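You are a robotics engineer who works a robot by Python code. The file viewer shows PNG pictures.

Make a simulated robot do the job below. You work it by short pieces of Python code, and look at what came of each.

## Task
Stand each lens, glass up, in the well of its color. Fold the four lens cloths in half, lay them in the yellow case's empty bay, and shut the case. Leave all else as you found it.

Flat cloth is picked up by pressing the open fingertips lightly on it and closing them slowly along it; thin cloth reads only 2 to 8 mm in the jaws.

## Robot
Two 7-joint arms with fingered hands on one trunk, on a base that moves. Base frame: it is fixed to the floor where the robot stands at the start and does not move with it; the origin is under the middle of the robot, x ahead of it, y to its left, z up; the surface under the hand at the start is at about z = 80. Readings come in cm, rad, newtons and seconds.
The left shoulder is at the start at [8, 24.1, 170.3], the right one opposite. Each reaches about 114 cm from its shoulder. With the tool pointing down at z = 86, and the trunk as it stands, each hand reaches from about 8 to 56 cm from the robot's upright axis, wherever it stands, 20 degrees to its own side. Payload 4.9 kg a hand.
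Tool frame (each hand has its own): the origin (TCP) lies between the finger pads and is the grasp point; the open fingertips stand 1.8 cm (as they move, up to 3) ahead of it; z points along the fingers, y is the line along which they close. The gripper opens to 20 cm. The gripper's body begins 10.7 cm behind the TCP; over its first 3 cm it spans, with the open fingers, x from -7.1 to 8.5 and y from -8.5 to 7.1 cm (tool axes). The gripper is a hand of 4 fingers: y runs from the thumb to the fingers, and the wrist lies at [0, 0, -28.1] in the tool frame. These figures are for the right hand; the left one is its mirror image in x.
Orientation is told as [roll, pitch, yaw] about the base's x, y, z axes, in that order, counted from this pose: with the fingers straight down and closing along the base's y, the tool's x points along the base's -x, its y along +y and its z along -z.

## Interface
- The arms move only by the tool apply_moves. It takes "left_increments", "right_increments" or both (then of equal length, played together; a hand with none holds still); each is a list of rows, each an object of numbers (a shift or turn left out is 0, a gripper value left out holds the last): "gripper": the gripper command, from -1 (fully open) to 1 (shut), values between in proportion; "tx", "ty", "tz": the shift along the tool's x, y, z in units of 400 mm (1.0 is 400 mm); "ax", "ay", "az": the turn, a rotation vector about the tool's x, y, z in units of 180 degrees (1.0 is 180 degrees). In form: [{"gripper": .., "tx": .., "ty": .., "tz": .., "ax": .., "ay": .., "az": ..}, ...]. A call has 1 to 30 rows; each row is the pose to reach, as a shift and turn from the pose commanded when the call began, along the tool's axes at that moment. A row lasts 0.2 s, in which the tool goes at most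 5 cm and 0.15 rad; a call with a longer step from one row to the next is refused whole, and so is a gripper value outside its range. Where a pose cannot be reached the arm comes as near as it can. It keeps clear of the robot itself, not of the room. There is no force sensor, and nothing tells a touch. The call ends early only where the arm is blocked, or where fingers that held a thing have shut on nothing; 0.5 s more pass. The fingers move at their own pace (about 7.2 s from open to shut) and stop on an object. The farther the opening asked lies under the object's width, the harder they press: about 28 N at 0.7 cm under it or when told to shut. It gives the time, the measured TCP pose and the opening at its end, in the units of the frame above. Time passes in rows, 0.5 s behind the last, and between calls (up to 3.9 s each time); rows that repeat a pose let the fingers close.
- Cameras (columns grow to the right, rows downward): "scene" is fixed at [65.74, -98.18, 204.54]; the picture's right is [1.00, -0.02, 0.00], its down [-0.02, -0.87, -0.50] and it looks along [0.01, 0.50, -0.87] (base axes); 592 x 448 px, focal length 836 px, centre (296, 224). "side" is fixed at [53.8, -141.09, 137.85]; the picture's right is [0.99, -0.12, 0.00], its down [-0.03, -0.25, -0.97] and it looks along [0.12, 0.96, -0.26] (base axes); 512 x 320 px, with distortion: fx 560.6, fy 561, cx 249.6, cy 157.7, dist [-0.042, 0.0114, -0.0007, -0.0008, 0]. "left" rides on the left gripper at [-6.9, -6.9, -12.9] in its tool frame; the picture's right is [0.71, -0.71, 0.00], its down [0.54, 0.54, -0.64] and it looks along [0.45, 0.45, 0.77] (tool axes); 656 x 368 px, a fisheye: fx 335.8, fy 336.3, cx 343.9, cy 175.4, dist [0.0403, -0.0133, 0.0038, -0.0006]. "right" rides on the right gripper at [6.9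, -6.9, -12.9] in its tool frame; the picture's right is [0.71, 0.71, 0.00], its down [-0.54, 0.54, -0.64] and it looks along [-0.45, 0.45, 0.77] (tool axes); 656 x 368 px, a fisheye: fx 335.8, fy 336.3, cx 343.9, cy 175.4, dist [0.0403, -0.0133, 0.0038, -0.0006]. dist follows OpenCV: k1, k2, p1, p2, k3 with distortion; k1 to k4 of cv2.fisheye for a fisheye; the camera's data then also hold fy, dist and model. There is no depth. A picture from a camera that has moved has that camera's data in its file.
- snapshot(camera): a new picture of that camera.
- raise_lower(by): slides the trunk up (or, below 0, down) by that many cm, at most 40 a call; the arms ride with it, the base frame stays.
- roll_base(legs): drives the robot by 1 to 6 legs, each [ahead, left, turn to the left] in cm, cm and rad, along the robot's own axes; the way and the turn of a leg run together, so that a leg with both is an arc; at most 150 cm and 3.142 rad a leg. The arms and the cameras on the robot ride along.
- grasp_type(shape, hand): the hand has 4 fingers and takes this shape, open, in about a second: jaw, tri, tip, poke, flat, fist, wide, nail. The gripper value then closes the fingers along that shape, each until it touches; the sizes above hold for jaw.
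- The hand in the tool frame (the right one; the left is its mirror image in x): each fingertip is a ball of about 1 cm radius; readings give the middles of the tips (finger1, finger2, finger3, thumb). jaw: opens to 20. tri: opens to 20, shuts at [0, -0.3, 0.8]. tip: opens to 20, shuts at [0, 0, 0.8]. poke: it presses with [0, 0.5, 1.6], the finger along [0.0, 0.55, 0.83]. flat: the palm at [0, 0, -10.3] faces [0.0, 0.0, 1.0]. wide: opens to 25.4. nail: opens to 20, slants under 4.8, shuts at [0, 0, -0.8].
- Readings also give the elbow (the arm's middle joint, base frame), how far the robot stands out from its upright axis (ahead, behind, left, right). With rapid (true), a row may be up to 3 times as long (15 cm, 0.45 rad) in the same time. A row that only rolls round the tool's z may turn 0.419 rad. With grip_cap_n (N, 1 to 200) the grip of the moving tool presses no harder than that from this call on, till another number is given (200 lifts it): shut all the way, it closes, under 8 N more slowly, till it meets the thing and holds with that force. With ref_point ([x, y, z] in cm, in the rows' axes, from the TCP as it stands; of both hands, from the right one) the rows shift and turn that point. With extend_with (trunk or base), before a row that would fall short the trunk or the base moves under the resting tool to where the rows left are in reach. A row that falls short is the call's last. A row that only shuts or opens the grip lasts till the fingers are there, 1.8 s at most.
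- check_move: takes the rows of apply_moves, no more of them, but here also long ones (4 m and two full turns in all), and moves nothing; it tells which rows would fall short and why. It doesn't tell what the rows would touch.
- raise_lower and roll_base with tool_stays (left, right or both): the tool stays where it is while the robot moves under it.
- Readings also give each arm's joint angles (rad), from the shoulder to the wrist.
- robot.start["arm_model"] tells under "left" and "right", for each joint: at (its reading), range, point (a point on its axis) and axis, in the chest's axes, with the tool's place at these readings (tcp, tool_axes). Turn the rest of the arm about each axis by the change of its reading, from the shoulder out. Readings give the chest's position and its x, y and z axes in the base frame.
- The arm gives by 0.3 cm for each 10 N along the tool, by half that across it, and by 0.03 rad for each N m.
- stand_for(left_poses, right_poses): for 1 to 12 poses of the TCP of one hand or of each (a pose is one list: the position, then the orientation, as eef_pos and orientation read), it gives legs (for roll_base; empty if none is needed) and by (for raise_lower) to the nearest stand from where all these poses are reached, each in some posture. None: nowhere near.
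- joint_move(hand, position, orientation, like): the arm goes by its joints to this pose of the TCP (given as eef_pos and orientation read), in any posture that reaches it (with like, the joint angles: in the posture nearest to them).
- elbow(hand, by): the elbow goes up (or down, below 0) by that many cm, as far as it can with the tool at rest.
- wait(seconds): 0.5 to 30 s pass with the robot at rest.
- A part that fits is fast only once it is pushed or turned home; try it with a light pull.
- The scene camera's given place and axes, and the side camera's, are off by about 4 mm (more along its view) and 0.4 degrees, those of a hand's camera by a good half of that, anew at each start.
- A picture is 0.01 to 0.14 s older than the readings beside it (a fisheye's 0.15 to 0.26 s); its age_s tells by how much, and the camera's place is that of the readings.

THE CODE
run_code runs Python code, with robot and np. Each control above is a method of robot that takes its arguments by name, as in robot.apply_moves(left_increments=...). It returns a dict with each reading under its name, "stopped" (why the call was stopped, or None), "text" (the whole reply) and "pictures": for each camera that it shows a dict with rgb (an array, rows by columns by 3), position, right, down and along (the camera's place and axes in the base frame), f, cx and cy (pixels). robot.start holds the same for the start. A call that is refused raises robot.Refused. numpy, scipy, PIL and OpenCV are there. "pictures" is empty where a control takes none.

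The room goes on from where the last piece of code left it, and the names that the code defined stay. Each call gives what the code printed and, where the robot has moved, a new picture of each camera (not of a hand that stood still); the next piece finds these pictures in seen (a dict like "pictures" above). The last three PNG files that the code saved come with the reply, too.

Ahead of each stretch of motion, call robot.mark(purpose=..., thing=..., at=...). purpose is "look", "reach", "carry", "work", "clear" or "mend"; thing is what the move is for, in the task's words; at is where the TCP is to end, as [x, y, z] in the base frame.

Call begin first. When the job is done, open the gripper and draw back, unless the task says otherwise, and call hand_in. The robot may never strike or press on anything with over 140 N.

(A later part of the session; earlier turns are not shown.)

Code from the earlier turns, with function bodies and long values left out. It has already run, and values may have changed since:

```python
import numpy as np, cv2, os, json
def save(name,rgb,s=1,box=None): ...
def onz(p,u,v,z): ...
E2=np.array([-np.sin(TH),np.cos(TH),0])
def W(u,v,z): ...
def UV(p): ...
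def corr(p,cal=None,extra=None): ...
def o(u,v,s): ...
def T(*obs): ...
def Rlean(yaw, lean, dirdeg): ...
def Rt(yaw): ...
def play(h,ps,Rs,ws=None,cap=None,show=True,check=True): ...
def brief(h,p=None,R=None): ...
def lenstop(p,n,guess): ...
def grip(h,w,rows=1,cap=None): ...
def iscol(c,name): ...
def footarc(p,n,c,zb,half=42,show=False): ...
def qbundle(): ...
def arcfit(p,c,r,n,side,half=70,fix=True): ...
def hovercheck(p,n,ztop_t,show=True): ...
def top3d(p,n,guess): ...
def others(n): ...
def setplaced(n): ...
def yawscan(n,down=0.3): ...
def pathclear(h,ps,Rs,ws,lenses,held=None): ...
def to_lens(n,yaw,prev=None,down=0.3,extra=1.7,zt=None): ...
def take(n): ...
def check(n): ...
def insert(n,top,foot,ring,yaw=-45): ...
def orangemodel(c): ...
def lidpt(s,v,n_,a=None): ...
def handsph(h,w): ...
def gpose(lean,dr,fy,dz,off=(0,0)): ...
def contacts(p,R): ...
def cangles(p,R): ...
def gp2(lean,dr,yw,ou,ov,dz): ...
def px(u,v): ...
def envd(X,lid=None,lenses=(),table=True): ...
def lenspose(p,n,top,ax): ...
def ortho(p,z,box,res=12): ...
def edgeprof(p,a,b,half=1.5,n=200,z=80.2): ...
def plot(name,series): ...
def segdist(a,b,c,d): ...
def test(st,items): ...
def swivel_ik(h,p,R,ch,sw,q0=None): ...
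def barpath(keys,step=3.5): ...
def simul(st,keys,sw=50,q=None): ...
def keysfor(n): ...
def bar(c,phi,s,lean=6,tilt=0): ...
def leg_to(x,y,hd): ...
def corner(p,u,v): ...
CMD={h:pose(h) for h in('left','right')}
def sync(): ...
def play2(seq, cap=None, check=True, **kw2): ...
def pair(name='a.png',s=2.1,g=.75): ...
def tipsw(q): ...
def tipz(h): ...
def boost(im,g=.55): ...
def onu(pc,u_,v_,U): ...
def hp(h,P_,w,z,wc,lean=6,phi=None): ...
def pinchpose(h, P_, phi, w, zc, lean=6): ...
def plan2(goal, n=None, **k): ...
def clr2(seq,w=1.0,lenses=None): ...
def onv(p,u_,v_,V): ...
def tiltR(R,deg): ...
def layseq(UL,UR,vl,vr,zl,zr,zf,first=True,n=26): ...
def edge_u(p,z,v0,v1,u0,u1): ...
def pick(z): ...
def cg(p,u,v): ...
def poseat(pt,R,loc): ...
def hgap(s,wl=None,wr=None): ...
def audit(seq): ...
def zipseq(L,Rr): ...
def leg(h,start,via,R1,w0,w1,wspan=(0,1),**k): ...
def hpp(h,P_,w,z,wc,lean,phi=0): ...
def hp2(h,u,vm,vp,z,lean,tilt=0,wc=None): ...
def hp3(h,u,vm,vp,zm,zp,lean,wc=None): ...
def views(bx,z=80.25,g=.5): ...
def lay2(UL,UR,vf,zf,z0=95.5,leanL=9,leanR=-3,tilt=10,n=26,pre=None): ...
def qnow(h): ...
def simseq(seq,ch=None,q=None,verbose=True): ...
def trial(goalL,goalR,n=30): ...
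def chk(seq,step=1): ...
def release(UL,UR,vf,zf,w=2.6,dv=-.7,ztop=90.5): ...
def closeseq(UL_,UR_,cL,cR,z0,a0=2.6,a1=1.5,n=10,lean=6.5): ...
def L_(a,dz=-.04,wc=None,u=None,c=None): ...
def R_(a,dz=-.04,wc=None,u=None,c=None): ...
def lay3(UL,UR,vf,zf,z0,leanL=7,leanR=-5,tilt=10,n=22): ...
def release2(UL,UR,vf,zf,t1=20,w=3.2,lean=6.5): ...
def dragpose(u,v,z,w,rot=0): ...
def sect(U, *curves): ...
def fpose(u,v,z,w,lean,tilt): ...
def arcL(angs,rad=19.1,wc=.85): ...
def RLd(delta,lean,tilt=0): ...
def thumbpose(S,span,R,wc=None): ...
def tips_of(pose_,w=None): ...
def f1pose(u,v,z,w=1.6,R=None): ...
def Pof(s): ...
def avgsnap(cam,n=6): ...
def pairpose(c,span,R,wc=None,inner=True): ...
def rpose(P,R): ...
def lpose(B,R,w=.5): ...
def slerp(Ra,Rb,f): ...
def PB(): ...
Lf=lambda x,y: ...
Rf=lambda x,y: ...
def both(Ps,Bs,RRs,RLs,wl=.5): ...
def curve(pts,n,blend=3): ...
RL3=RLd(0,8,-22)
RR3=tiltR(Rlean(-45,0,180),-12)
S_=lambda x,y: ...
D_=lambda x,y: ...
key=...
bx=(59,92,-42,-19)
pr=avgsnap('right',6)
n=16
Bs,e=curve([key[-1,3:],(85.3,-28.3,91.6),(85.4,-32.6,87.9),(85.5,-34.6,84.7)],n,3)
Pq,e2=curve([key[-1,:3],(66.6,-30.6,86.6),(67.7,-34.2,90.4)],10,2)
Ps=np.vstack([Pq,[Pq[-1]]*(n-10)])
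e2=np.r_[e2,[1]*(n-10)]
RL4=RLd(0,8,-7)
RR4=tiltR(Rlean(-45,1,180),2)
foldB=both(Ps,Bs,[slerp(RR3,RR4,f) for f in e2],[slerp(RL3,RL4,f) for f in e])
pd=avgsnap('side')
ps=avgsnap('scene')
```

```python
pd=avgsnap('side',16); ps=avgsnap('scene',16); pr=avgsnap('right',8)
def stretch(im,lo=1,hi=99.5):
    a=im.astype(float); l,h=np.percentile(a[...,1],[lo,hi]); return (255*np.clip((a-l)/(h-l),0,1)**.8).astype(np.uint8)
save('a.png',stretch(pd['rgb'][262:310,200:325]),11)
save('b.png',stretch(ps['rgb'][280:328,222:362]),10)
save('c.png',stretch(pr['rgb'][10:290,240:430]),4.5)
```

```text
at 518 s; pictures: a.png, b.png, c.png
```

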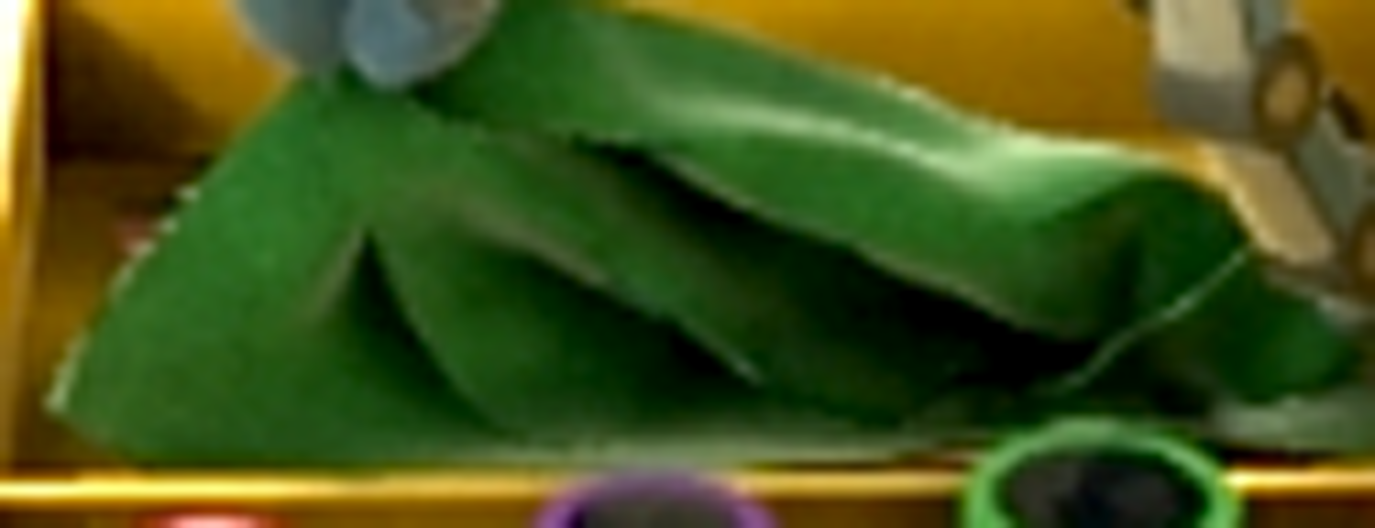

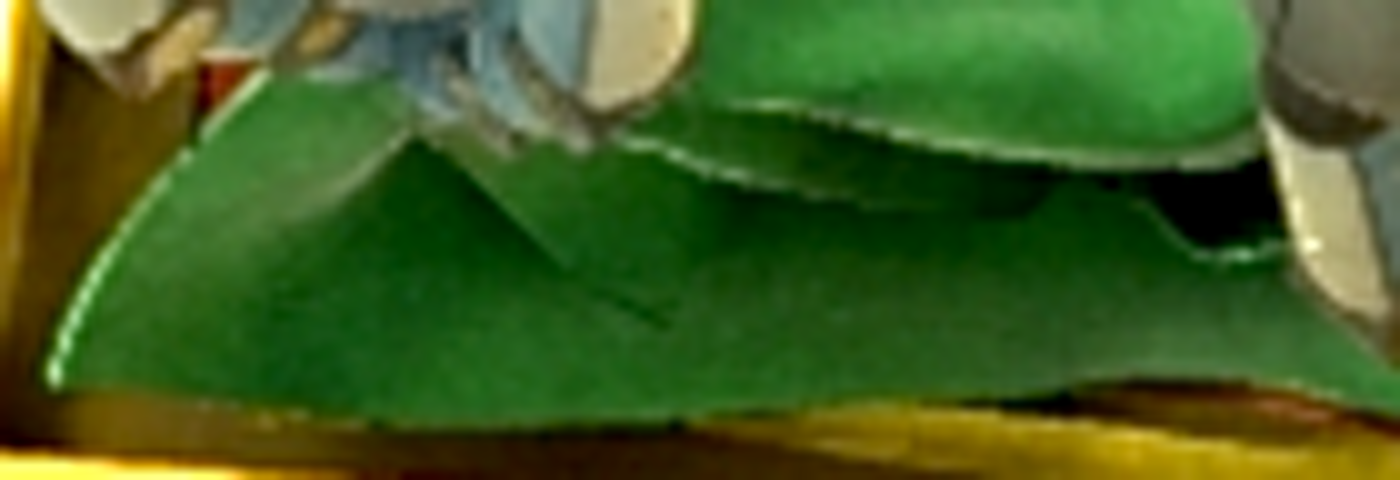

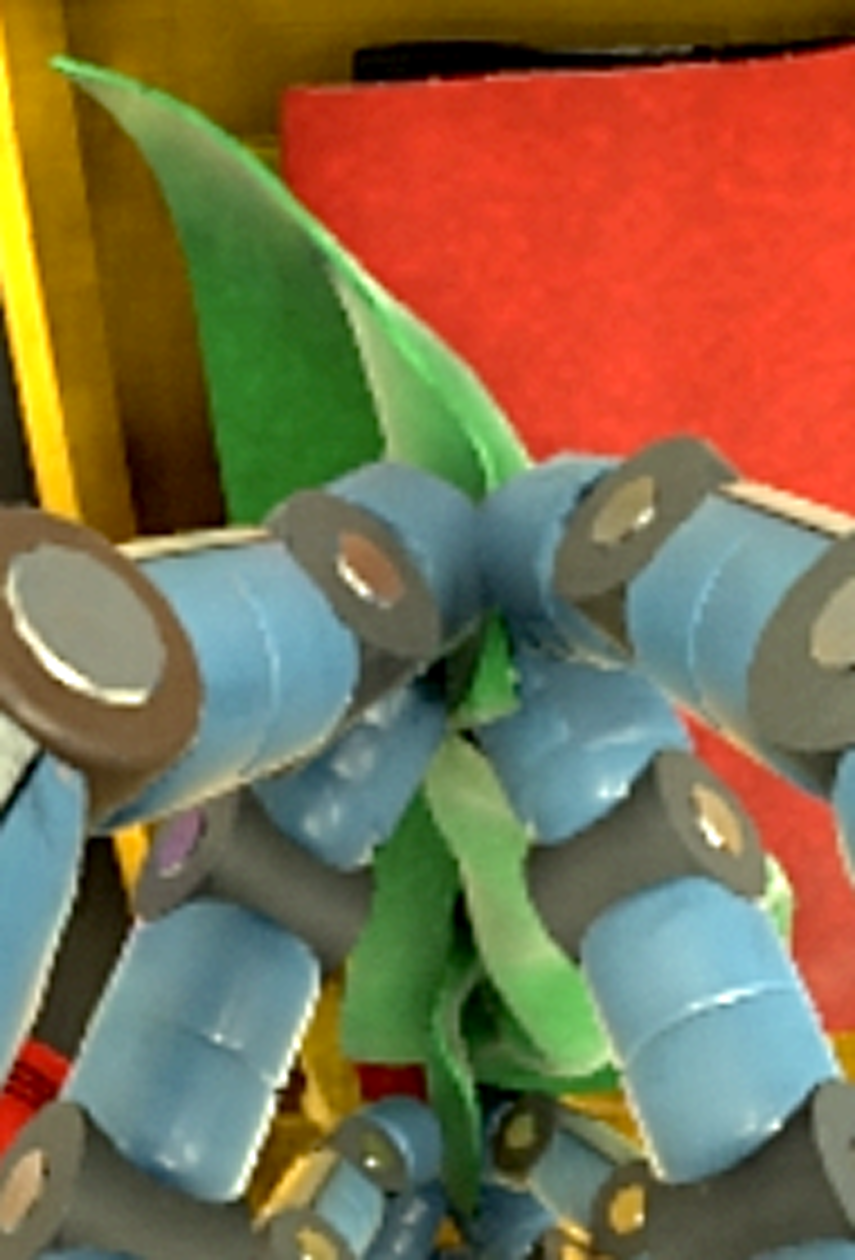

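```python
P1=np.array([67.7,-34.2,90.4]); Bf=np.array([85.5,-34.6,84.7])
RR5=tiltR(Rlean(-45,-4,180),6)
Ps,e=curve([P1,(69.3,-36.6,94.6)],7)
seq=both(Ps,[Bf]*7,[slerp(RR4,RR5,f) for f in e],[RL4]*7)
audit(seq); simseq(seq)
robot.mark(purpose='mend',thing='green lens cloth',at=seq[-1]['right'][0].tolist())
r=play2([{'right':s['right']} for s in seq])
pd=avgsnap('side',12); ps=avgsnap('scene',12); pr=avgsnap('right',6)
save('a.png',stretch(pd['rgb'][240:315,195:345]),9)
save('b.png',stretch(ps['rgb'][255:345,215:415]),7)
save('c.png',stretch(pr['rgb'][0:300,200:470]),4)
```

```text
right (7.12, 'case', 0) | left (1.91, 'case', 0) | hands 3.6 6 rows 7 step 0.93 0.02
err {'right': np.float64(0.0), 'left': np.float64(0.0)} gap 14.6 lim {'right': np.float64(0.4), 'left': np.float64(0.78)}
   right [ 0.66  0.78 -1.49  1.54  0.9  -1.61 -0.28] elbow [ 33. -57. 125.] shoulder [ 12. -33. 157.]
   left [ 0.12  0.99 -1.64  0.82  1.07 -0.98 -1.16] elbow [ 64.   1. 132.] shoulder [ 28.  13. 157.]
right t=519.6 uv=[ 68.61 -36.63  95.78] rpy=[  1.5   6.8 -51. ] w=0.0 err=[0.01 0.02 0.03] rot=[-0.2 -0.2  0. ] chest z 156.93
     [[1.19, 0.17, 1.11], [0.09, 1.22, 1.2], [-1.4, -0.17, 0.95], [-0.01, -1.0, 0.95]]
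at 520 s; pictures: scene, right, side, a.png, b.png, c.png
```

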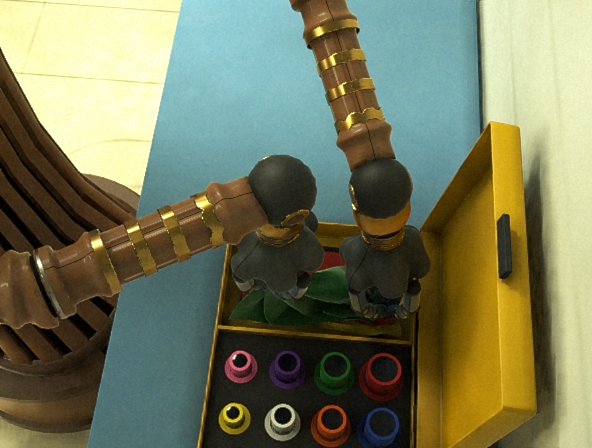

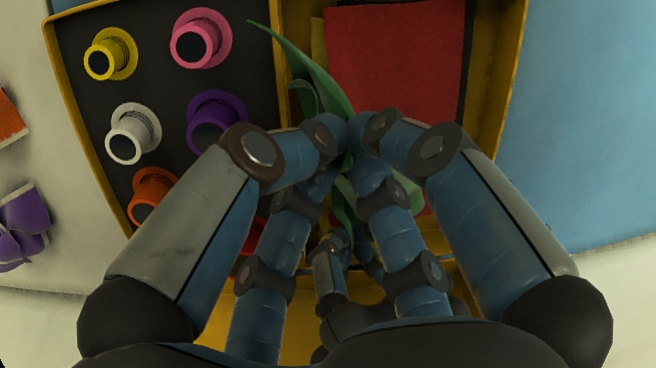

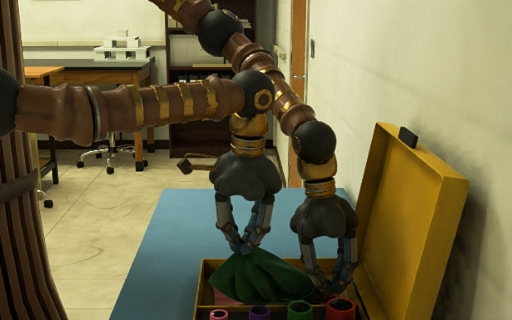

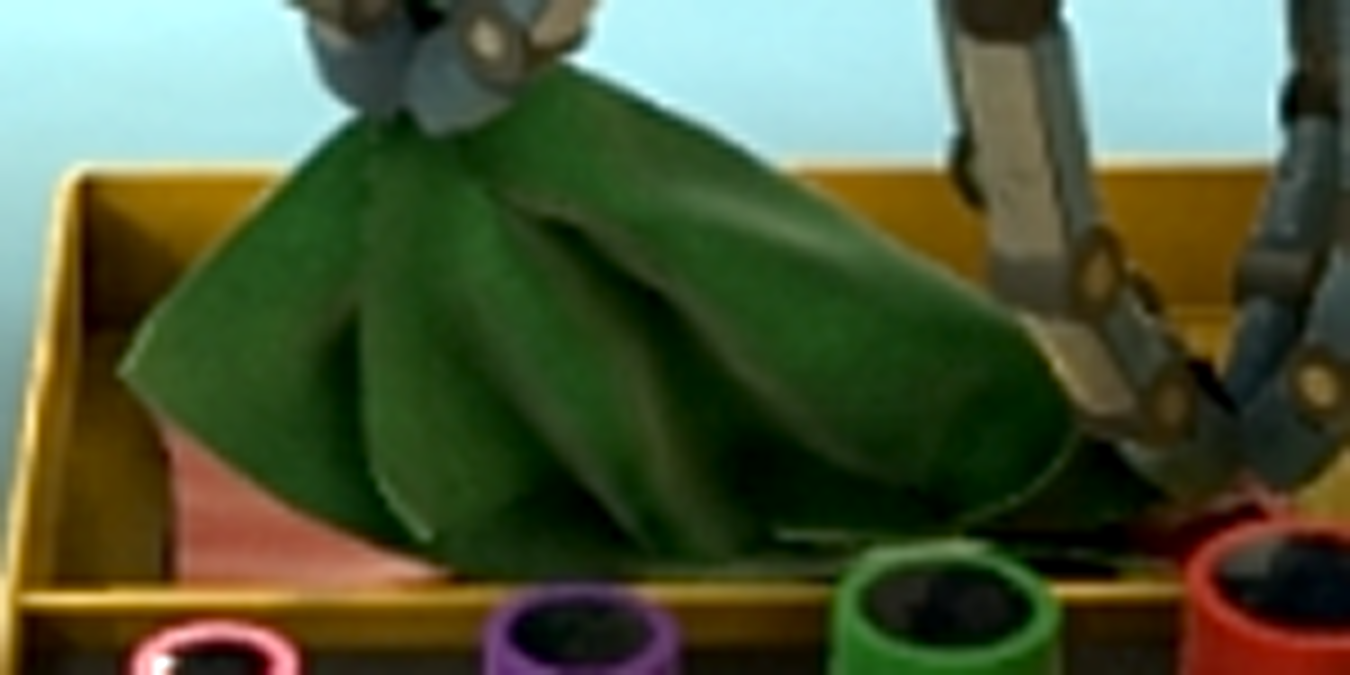

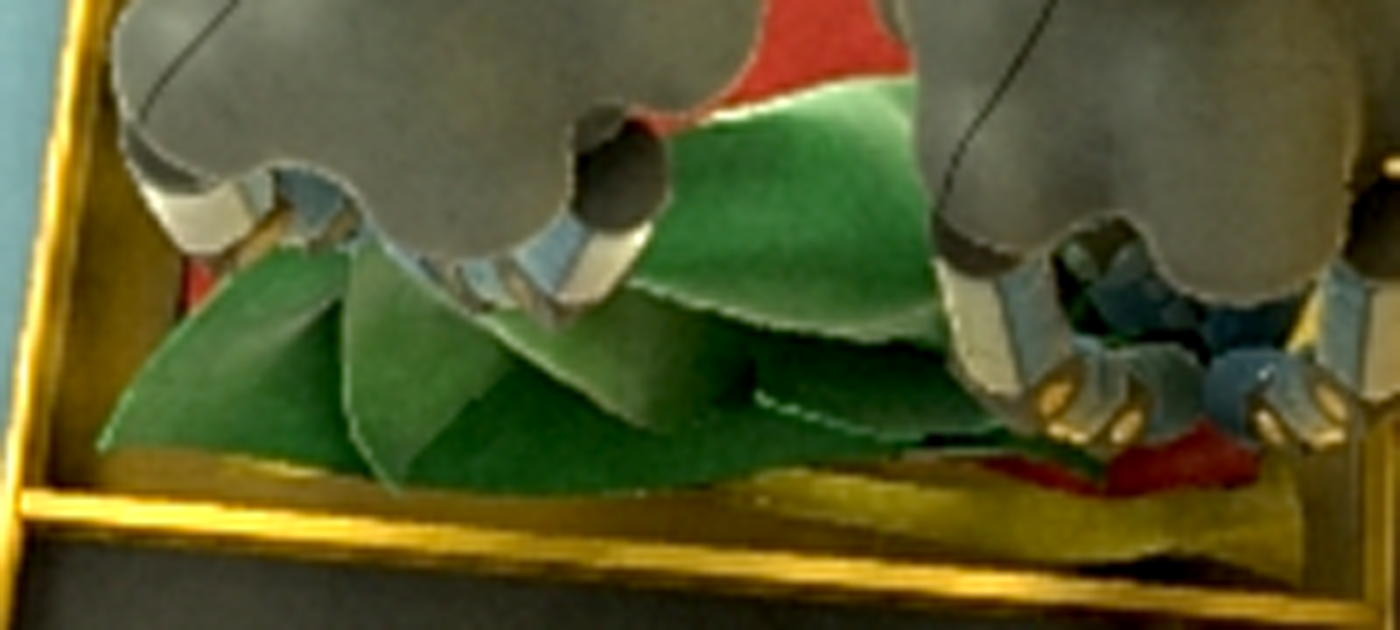

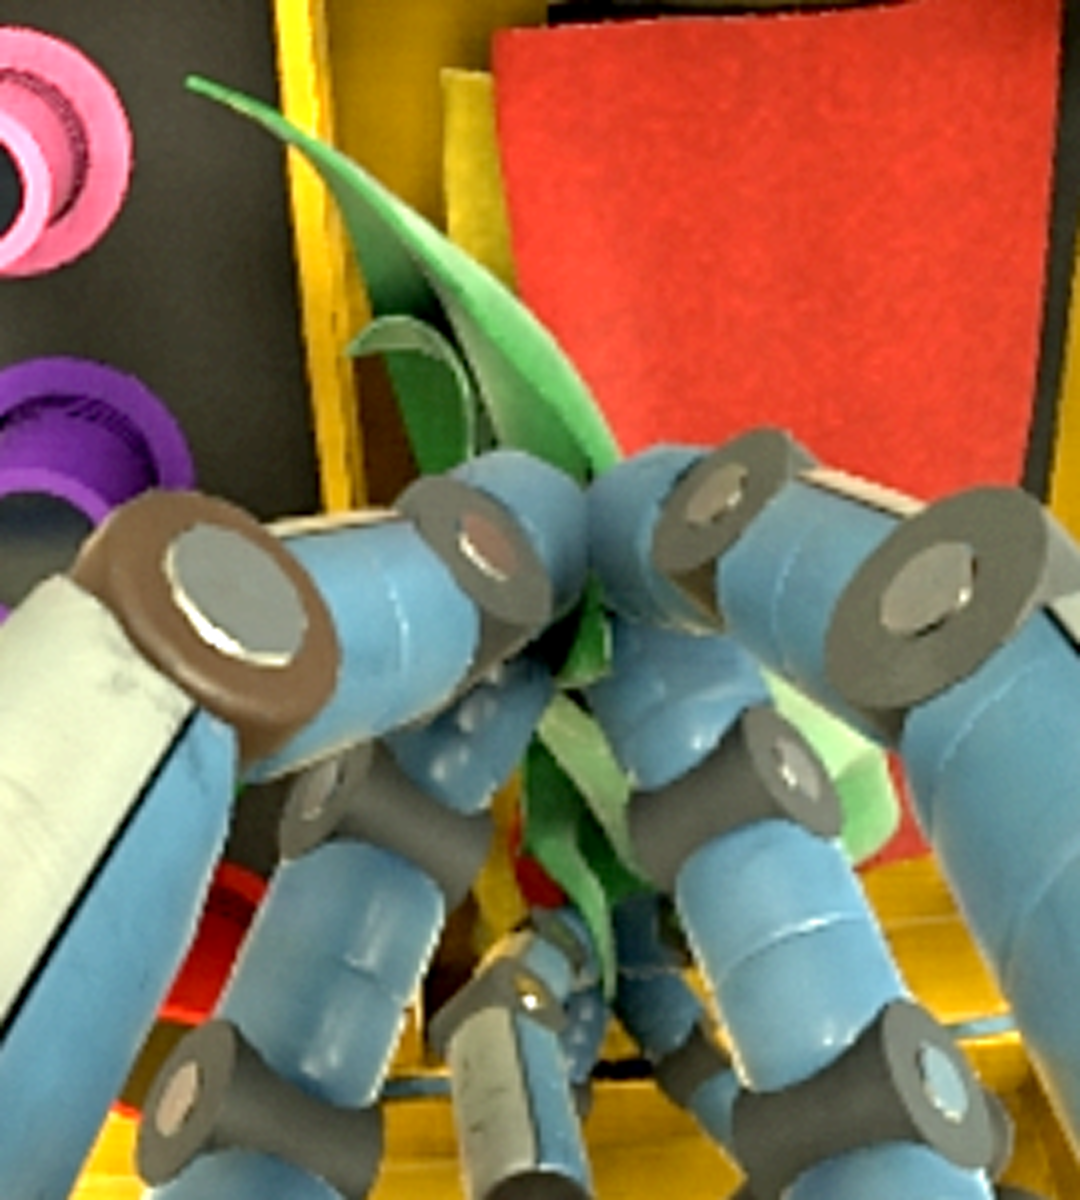

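```python
S_=lambda x,y:(ps,215+(x+.5)/7-.5,255+(y+.5)/7-.5)
D_=lambda x,y:(pd,195+(x+.5)/9-.5,240+(y+.5)/9-.5)
Rf=lambda x,y:(pr,200+(x+.5)/4-.5,(y+.5)/4-.5)
print('NT',T(S_(98,448),D_(120,373),Rf(186,80)))
print('NB',T(S_(400,492),D_(432,540),Rf(350,352)))
o_=S_(1105,482); print('T',UV(onz(corr(ps),o_[1],o_[2],82.9)).round(1))
o_=S_(640,494); print('edge',UV(onz(corr(ps),o_[1],o_[2],82.9)).round(1))
pl=avgsnap('left',8); save('a.png',boost(pl['rgb'],.5),2.1)
save('b.png',boost(ortho(pl,83,(66,92,-40,-22),40),.5),1)
```

```text
NT (array([ 62.75, -41.38,  89.94]), [0.06, 0.1, 0.07])
NB (array([ 68.96, -39.73,  85.21]), [0.02, 0.03, 0.02])
T [ 84.6 -37.   82.9]
edge [ 74.2 -38.3  82.9]
at 520 s; pictures: a.png, b.png
```

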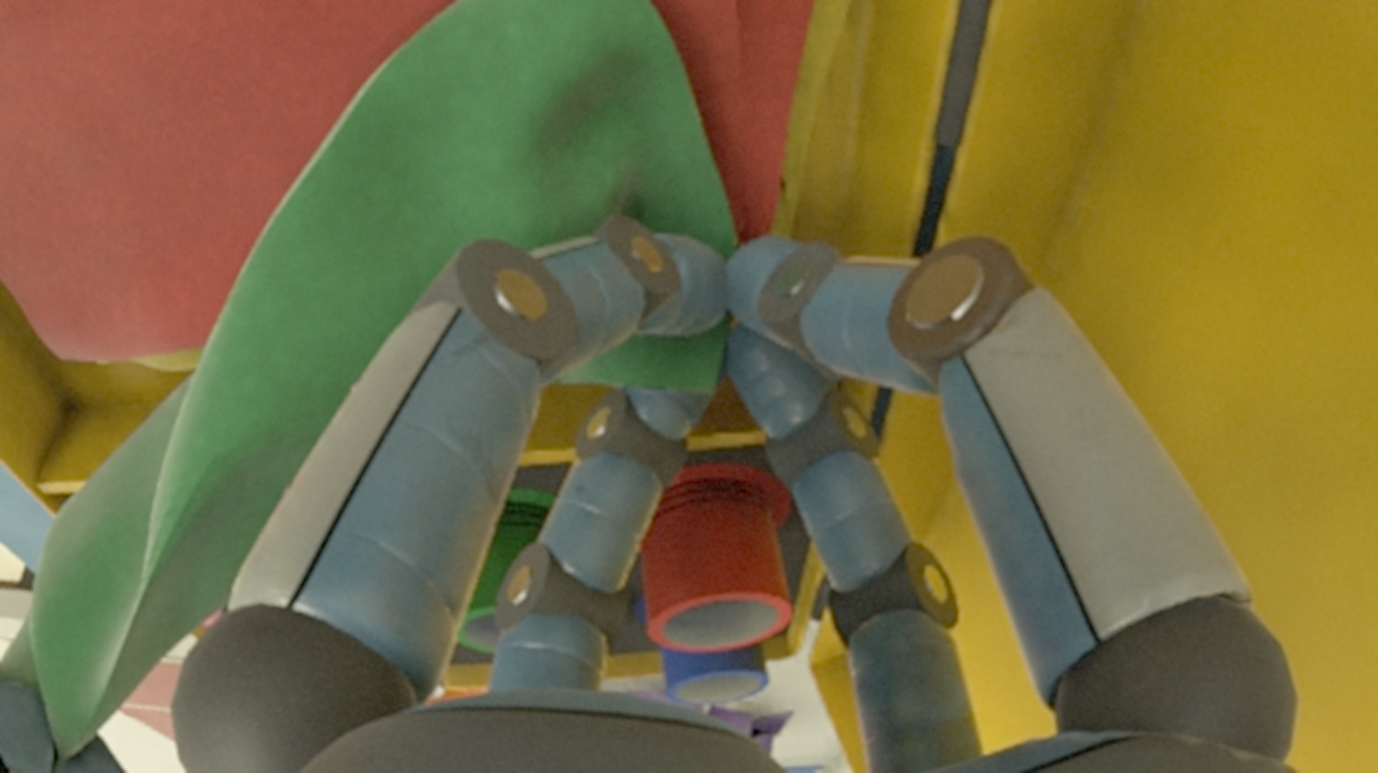

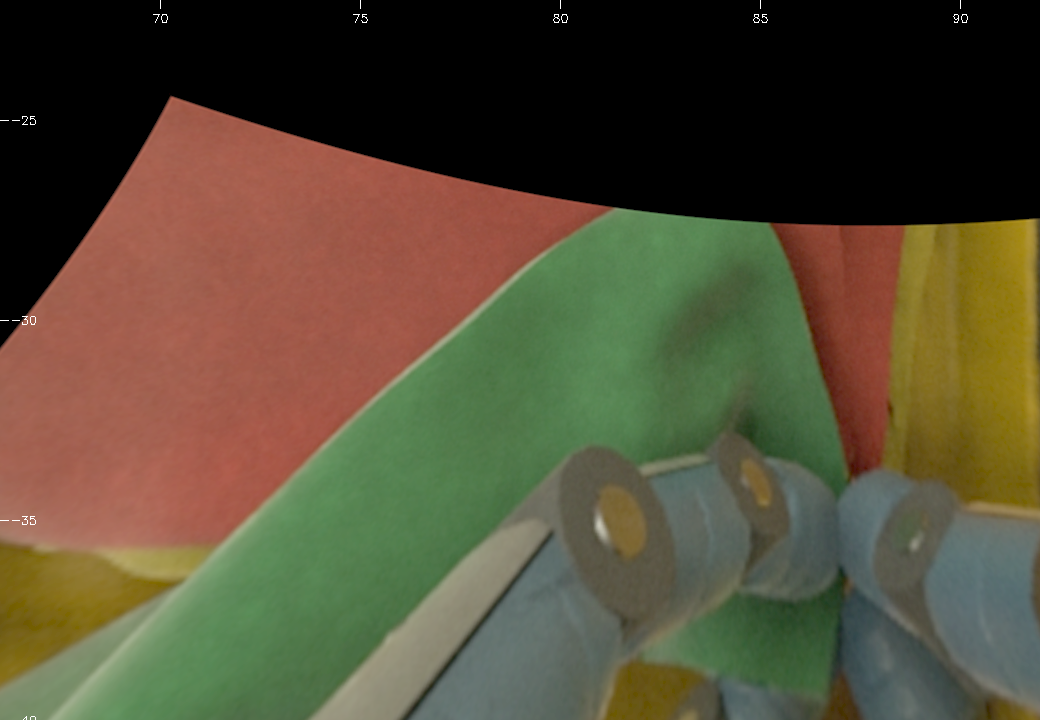

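```python
RR6=tiltR(Rlean(-45,-3,180),-14)
n=16
Ps,e=curve([(69.3,-36.6,94.6),(69.8,-34.6,91.6),(68.4,-31,87.4),(67.2,-27.3,84.6)],n,3)
Bf2=np.array([86.9,-34.6,84.7])
Bs=[Bf+(Bf2-Bf)*min(1,x/.35) for x in e]
seq=both(Ps,Bs,[slerp(RR5,RR6,f) for f in e],[RL4]*n)
audit(seq); simseq(seq); print(chk(seq,1)[:50])
robot.mark(purpose='carry',thing='green lens cloth',at=seq[-1]['right'][0].tolist())
r=play2(seq)
pd=avgsnap('side',12); ps=avgsnap('scene',12); pr=avgsnap('right',6)
save('a.png',stretch(pd['rgb'][250:315,195:345]),9)
save('b.png',boost(ortho(ps,82.7,bx,40),.6),1)
save('c.png',boost(pr['rgb'],.55),2.1)
```

```text
right (2.78, 'case', 15) | left (0.67, 'case', 6) | hands 3.6 0 rows 16 step 1.13 0.027
err {'right': np.float64(0.0), 'left': np.float64(0.0)} gap 10.1 lim {'right': np.float64(0.4), 'left': np.float64(0.71)}
   right [ 0.31  0.73 -1.61  1.36  0.61 -1.6   0.05] elbow [ 38. -47. 123.] shoulder [ 12. -33. 157.]
   left [ 0.09  1.   -1.61  0.75  1.1  -0.96 -1.22] elbow [ 63.  -0. 132.] shoulder [ 28.  13. 157.]
every row is in reach
left fingertips at the last 
right t=523.4 uv=[ 66.44 -26.89  85.71] rpy=[-12.   -7.5 -51. ] w=0.0 err=[-0.04  0.06  0.02] rot=[ 0.3  0.1 -0.1] chest z 156.95
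     [[1.19, 0.17, 1.11], [0.09, 1.22, 1.2], [-1.4, -0.17, 0.95], [-0.01, -1.0, 0.95]]
left t=523.4 uv=[ 87.73 -34.48  85.72] rpy=[ -0.7  10.3 129.2] w=0.51 err=[ 0.02  0.02 -0.05] rot=[0.2 0.2 0.1] chest z 156.95
     [[-1.29, 0.05, 0.8], [-0.02, 1.18, 0.77], [1.34, 0.02, 0.89], [-0.03, -1.24, 0.86]]
at 523 s; pictures: scene, right, left, side, a.png, b.png, c.png
```

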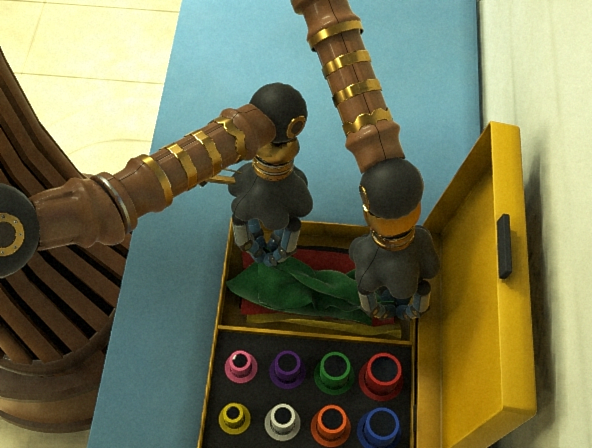

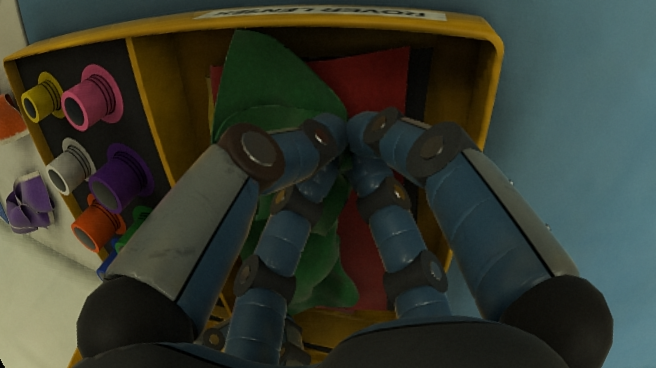

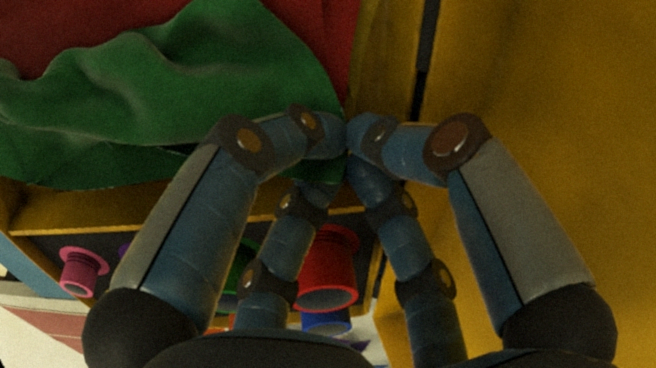

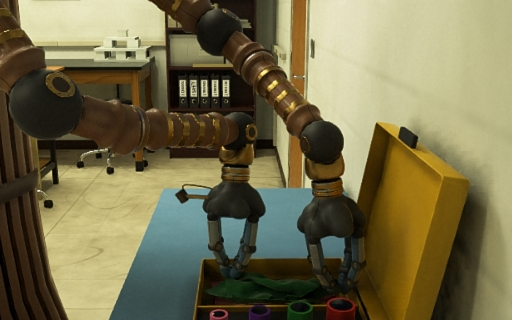

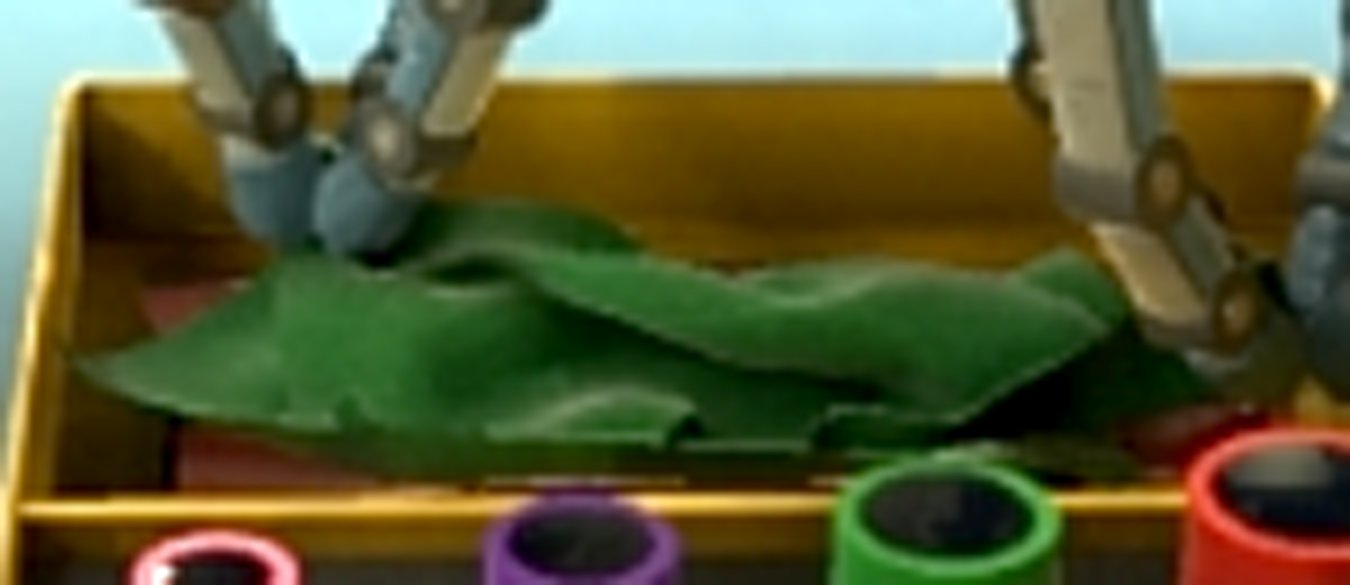

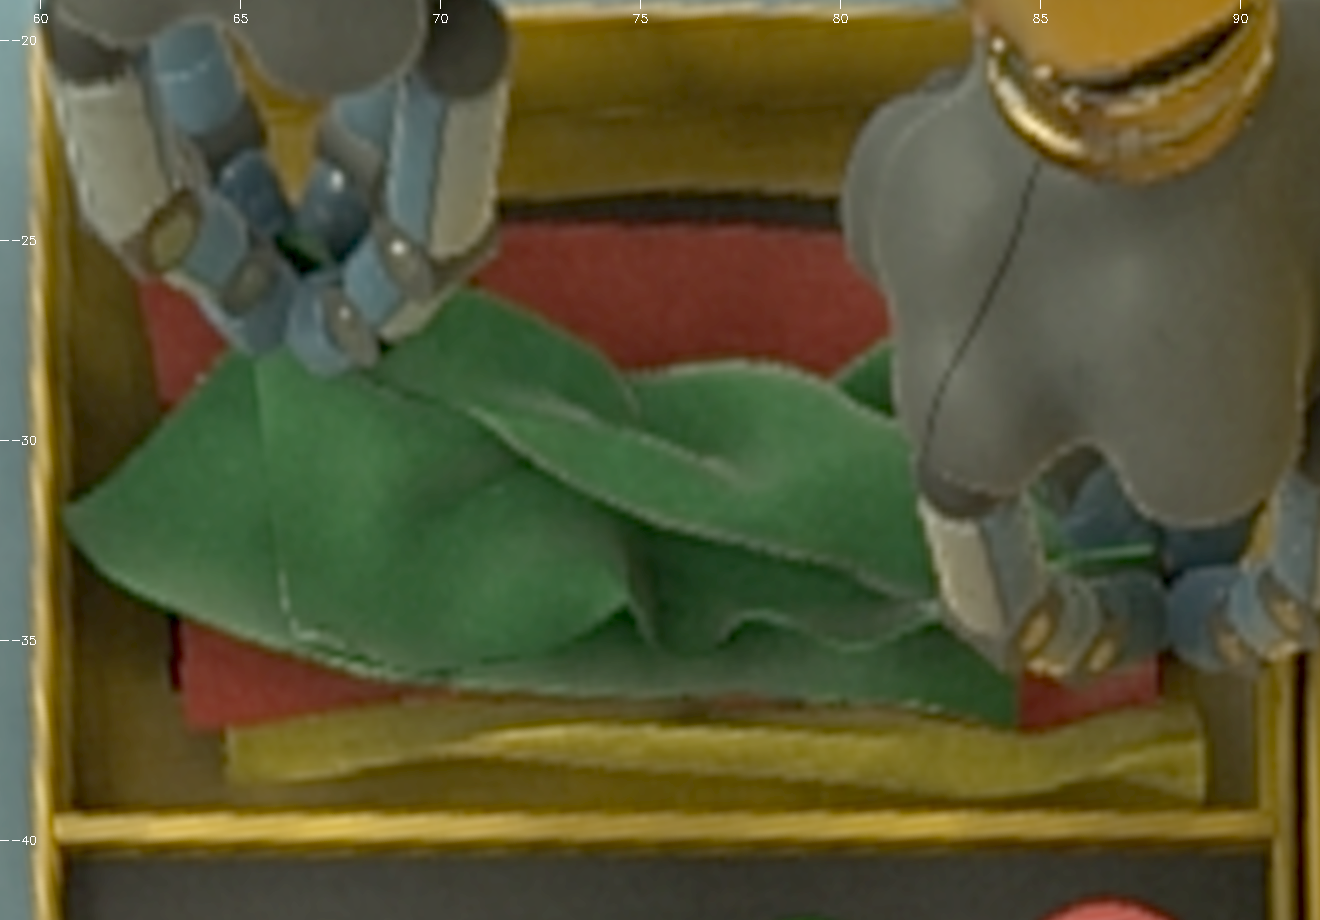

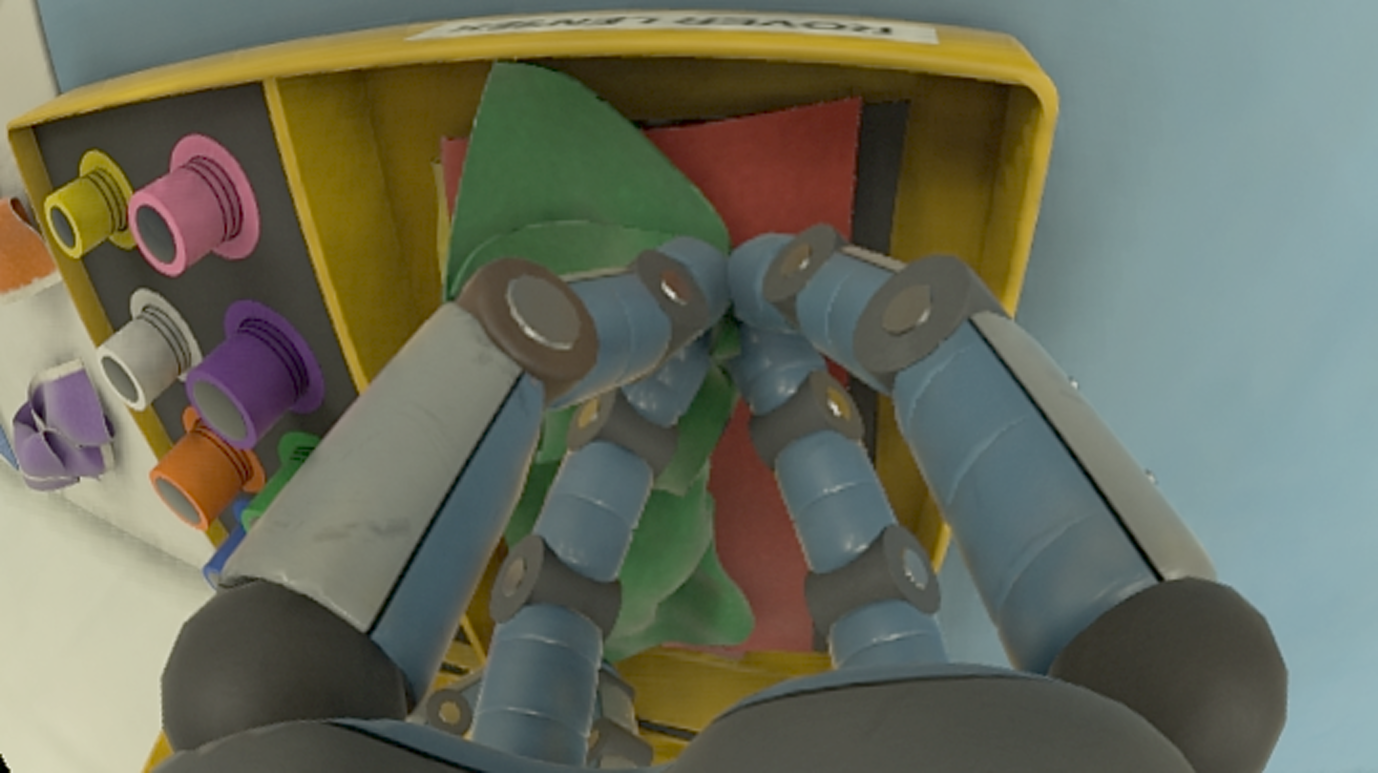

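```python
P2=np.array([67.2,-27.3,84.6])
p_,R_0=CMD['right']
Rr=[(p_,R_0,1.2),(p_+[0,0,.1],R_0,2.2),(p_+[0,0,.3],R_0,3.2),(p_+[0,0,.8]+.3*E2,R_0,3.6),(p_+[0,0,1.8]+.6*E2,R_0,3.8),(p_+[0,0,3.2]+.7*E2,R_0,3.8)]
RS=Rlean(-45,58,180)
Rr+=leg('right',Rr[-1],[W(65,-26,94),W(59,-29,99)],RS,3.8,5.5,n=13,blend=4,rspan=(.1,1))
RLh=RLd(0,40,-8)
gB=lpose((81,-30,117.5),RLh)
L=[(*CMD['left'],.5)]*7
L+=leg('left',L[-1],[W(86,-31.5,93),W(83.5,-30,105),gB[0]],RLh,.5,.5,n=19,blend=6,rspan=(.25,1))
seq=zipseq(L,Rr); audit(seq); simseq(seq); print(chk(seq,1)[:60])
```

```text
left (0.67, 'case', 0) | right (1.81, 'case', 3) | hands 7.6 0 rows 26 step 2.26 0.117
err {'left': np.float64(0.0), 'right': np.float64(0.5)} gap 8.9 lim {'left': np.float64(0.4), 'right': np.float64(0.04)}
   left [ 0.45  1.29 -1.75  1.94  0.54 -1.61 -0.44] elbow [ 71.  14. 144.] shoulder [ 28.  13. 157.]
   right [ 1.07  0.91 -2.53  2.13 -0.56 -1.15  0.79] elbow [ 20. -65. 127.] shoulder [ 12. -33. 157.]
every row is in reach
left fingertips at the last pose, as n
at 523 s; pictures: scene, side
```

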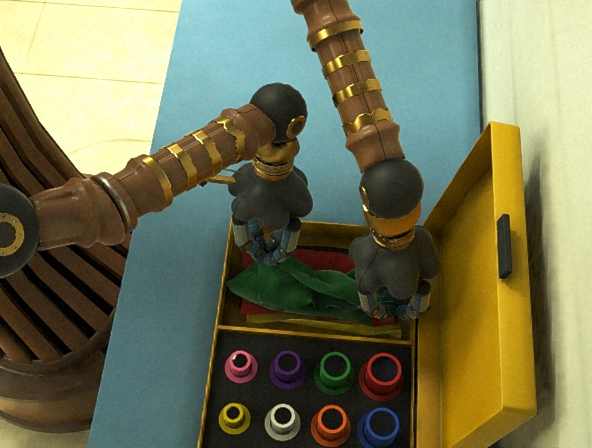

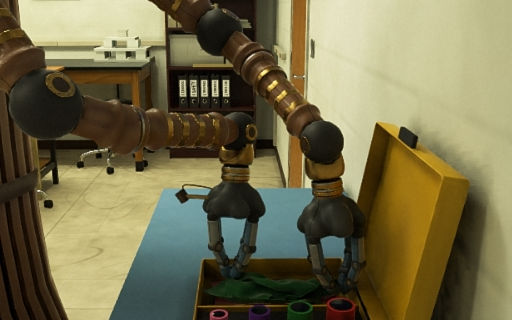

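```python
Ra=tiltR(Rlean(-45,5,180),-10)
Rr=[(p_+[0,0,dz]+dv*E2,slerp(R_0,Ra,f),w) for dz,dv,f,w in [(0,0,.1,1.2),(.1,0,.25,2.2),(.3,0,.45,3.2),(.8,.3,.65,3.6),(1.8,.6,.85,3.8),(3.2,.7,1,3.8)]]
RS=Rlean(-45,48,180)
Rr+=leg('right',Rr[-1],[W(65.5,-26.5,94),W(63,-29,98)],RS,3.8,5.5,n=11,blend=4)
seq=zipseq(L,Rr); audit(seq); simseq(seq); print(chk(seq,1)[:60])
robot.mark(purpose='mend',thing='green lens cloth',at=gB[0].tolist())
r=play2(seq)
pd=avgsnap('side',8); ps=avgsnap('scene',8); pr=avgsnap('right',4)
save('a.png',boost(pd['rgb'][120:320,170:400],.55),5.5)
save('b.png',boost(ps['rgb'][170:380,200:470],.6),5)
save('c.png',boost(pr['rgb'],.55),2.1)
```

```text
left (0.67, 'case', 0) | right (1.71, 'case', 2) | hands 7.8 0 rows 26 step 2.26 0.088
err {'left': np.float64(0.0), 'right': np.float64(0.0)} gap 11.4 lim {'left': np.float64(0.4), 'right': np.float64(0.23)}
   left [ 0.45  1.29 -1.75  1.94  0.54 -1.61 -0.44] elbow [ 71.  14. 144.] shoulder [ 28.  13. 157.]
   right [ 1.16  0.78 -2.34  2.1  -0.24 -1.09  0.41] elbow [ 18. -62. 123.] shoulder [ 12. -33. 157.]
every row is in reach
left fingertips at the last pose, as n
left t=529.2 uv=[ 81.09 -29.84 118.89] rpy=[-24.8  33.1 124.2] w=0.49 err=[-0.03  0.01  0.06] rot=[0.1 0.1 0.1] chest z 156.93
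     [[-1.24, -0.01, 0.84], [-0.02, 1.18, 0.77], [1.34, 0.02, 0.89], [-0.03, -1.24, 0.86]]
right t=529.2 uv=[ 62.95 -28.98  98.02] rpy=[ 38.  -31.8 -62.3] w=5.51 err=[-0.05  0.02  0.02] rot=[-0.1  0.1  0.1] chest z 156.93
     [[3.74, 0.03, 0.81], [0.06, 3.71, 0.74], [-3.69, 0.0, 0.82], [0.0, -3.72, 0.76]]
at 531 s; pictures: scene, right, left, side, a.png, b.png, c.png
```

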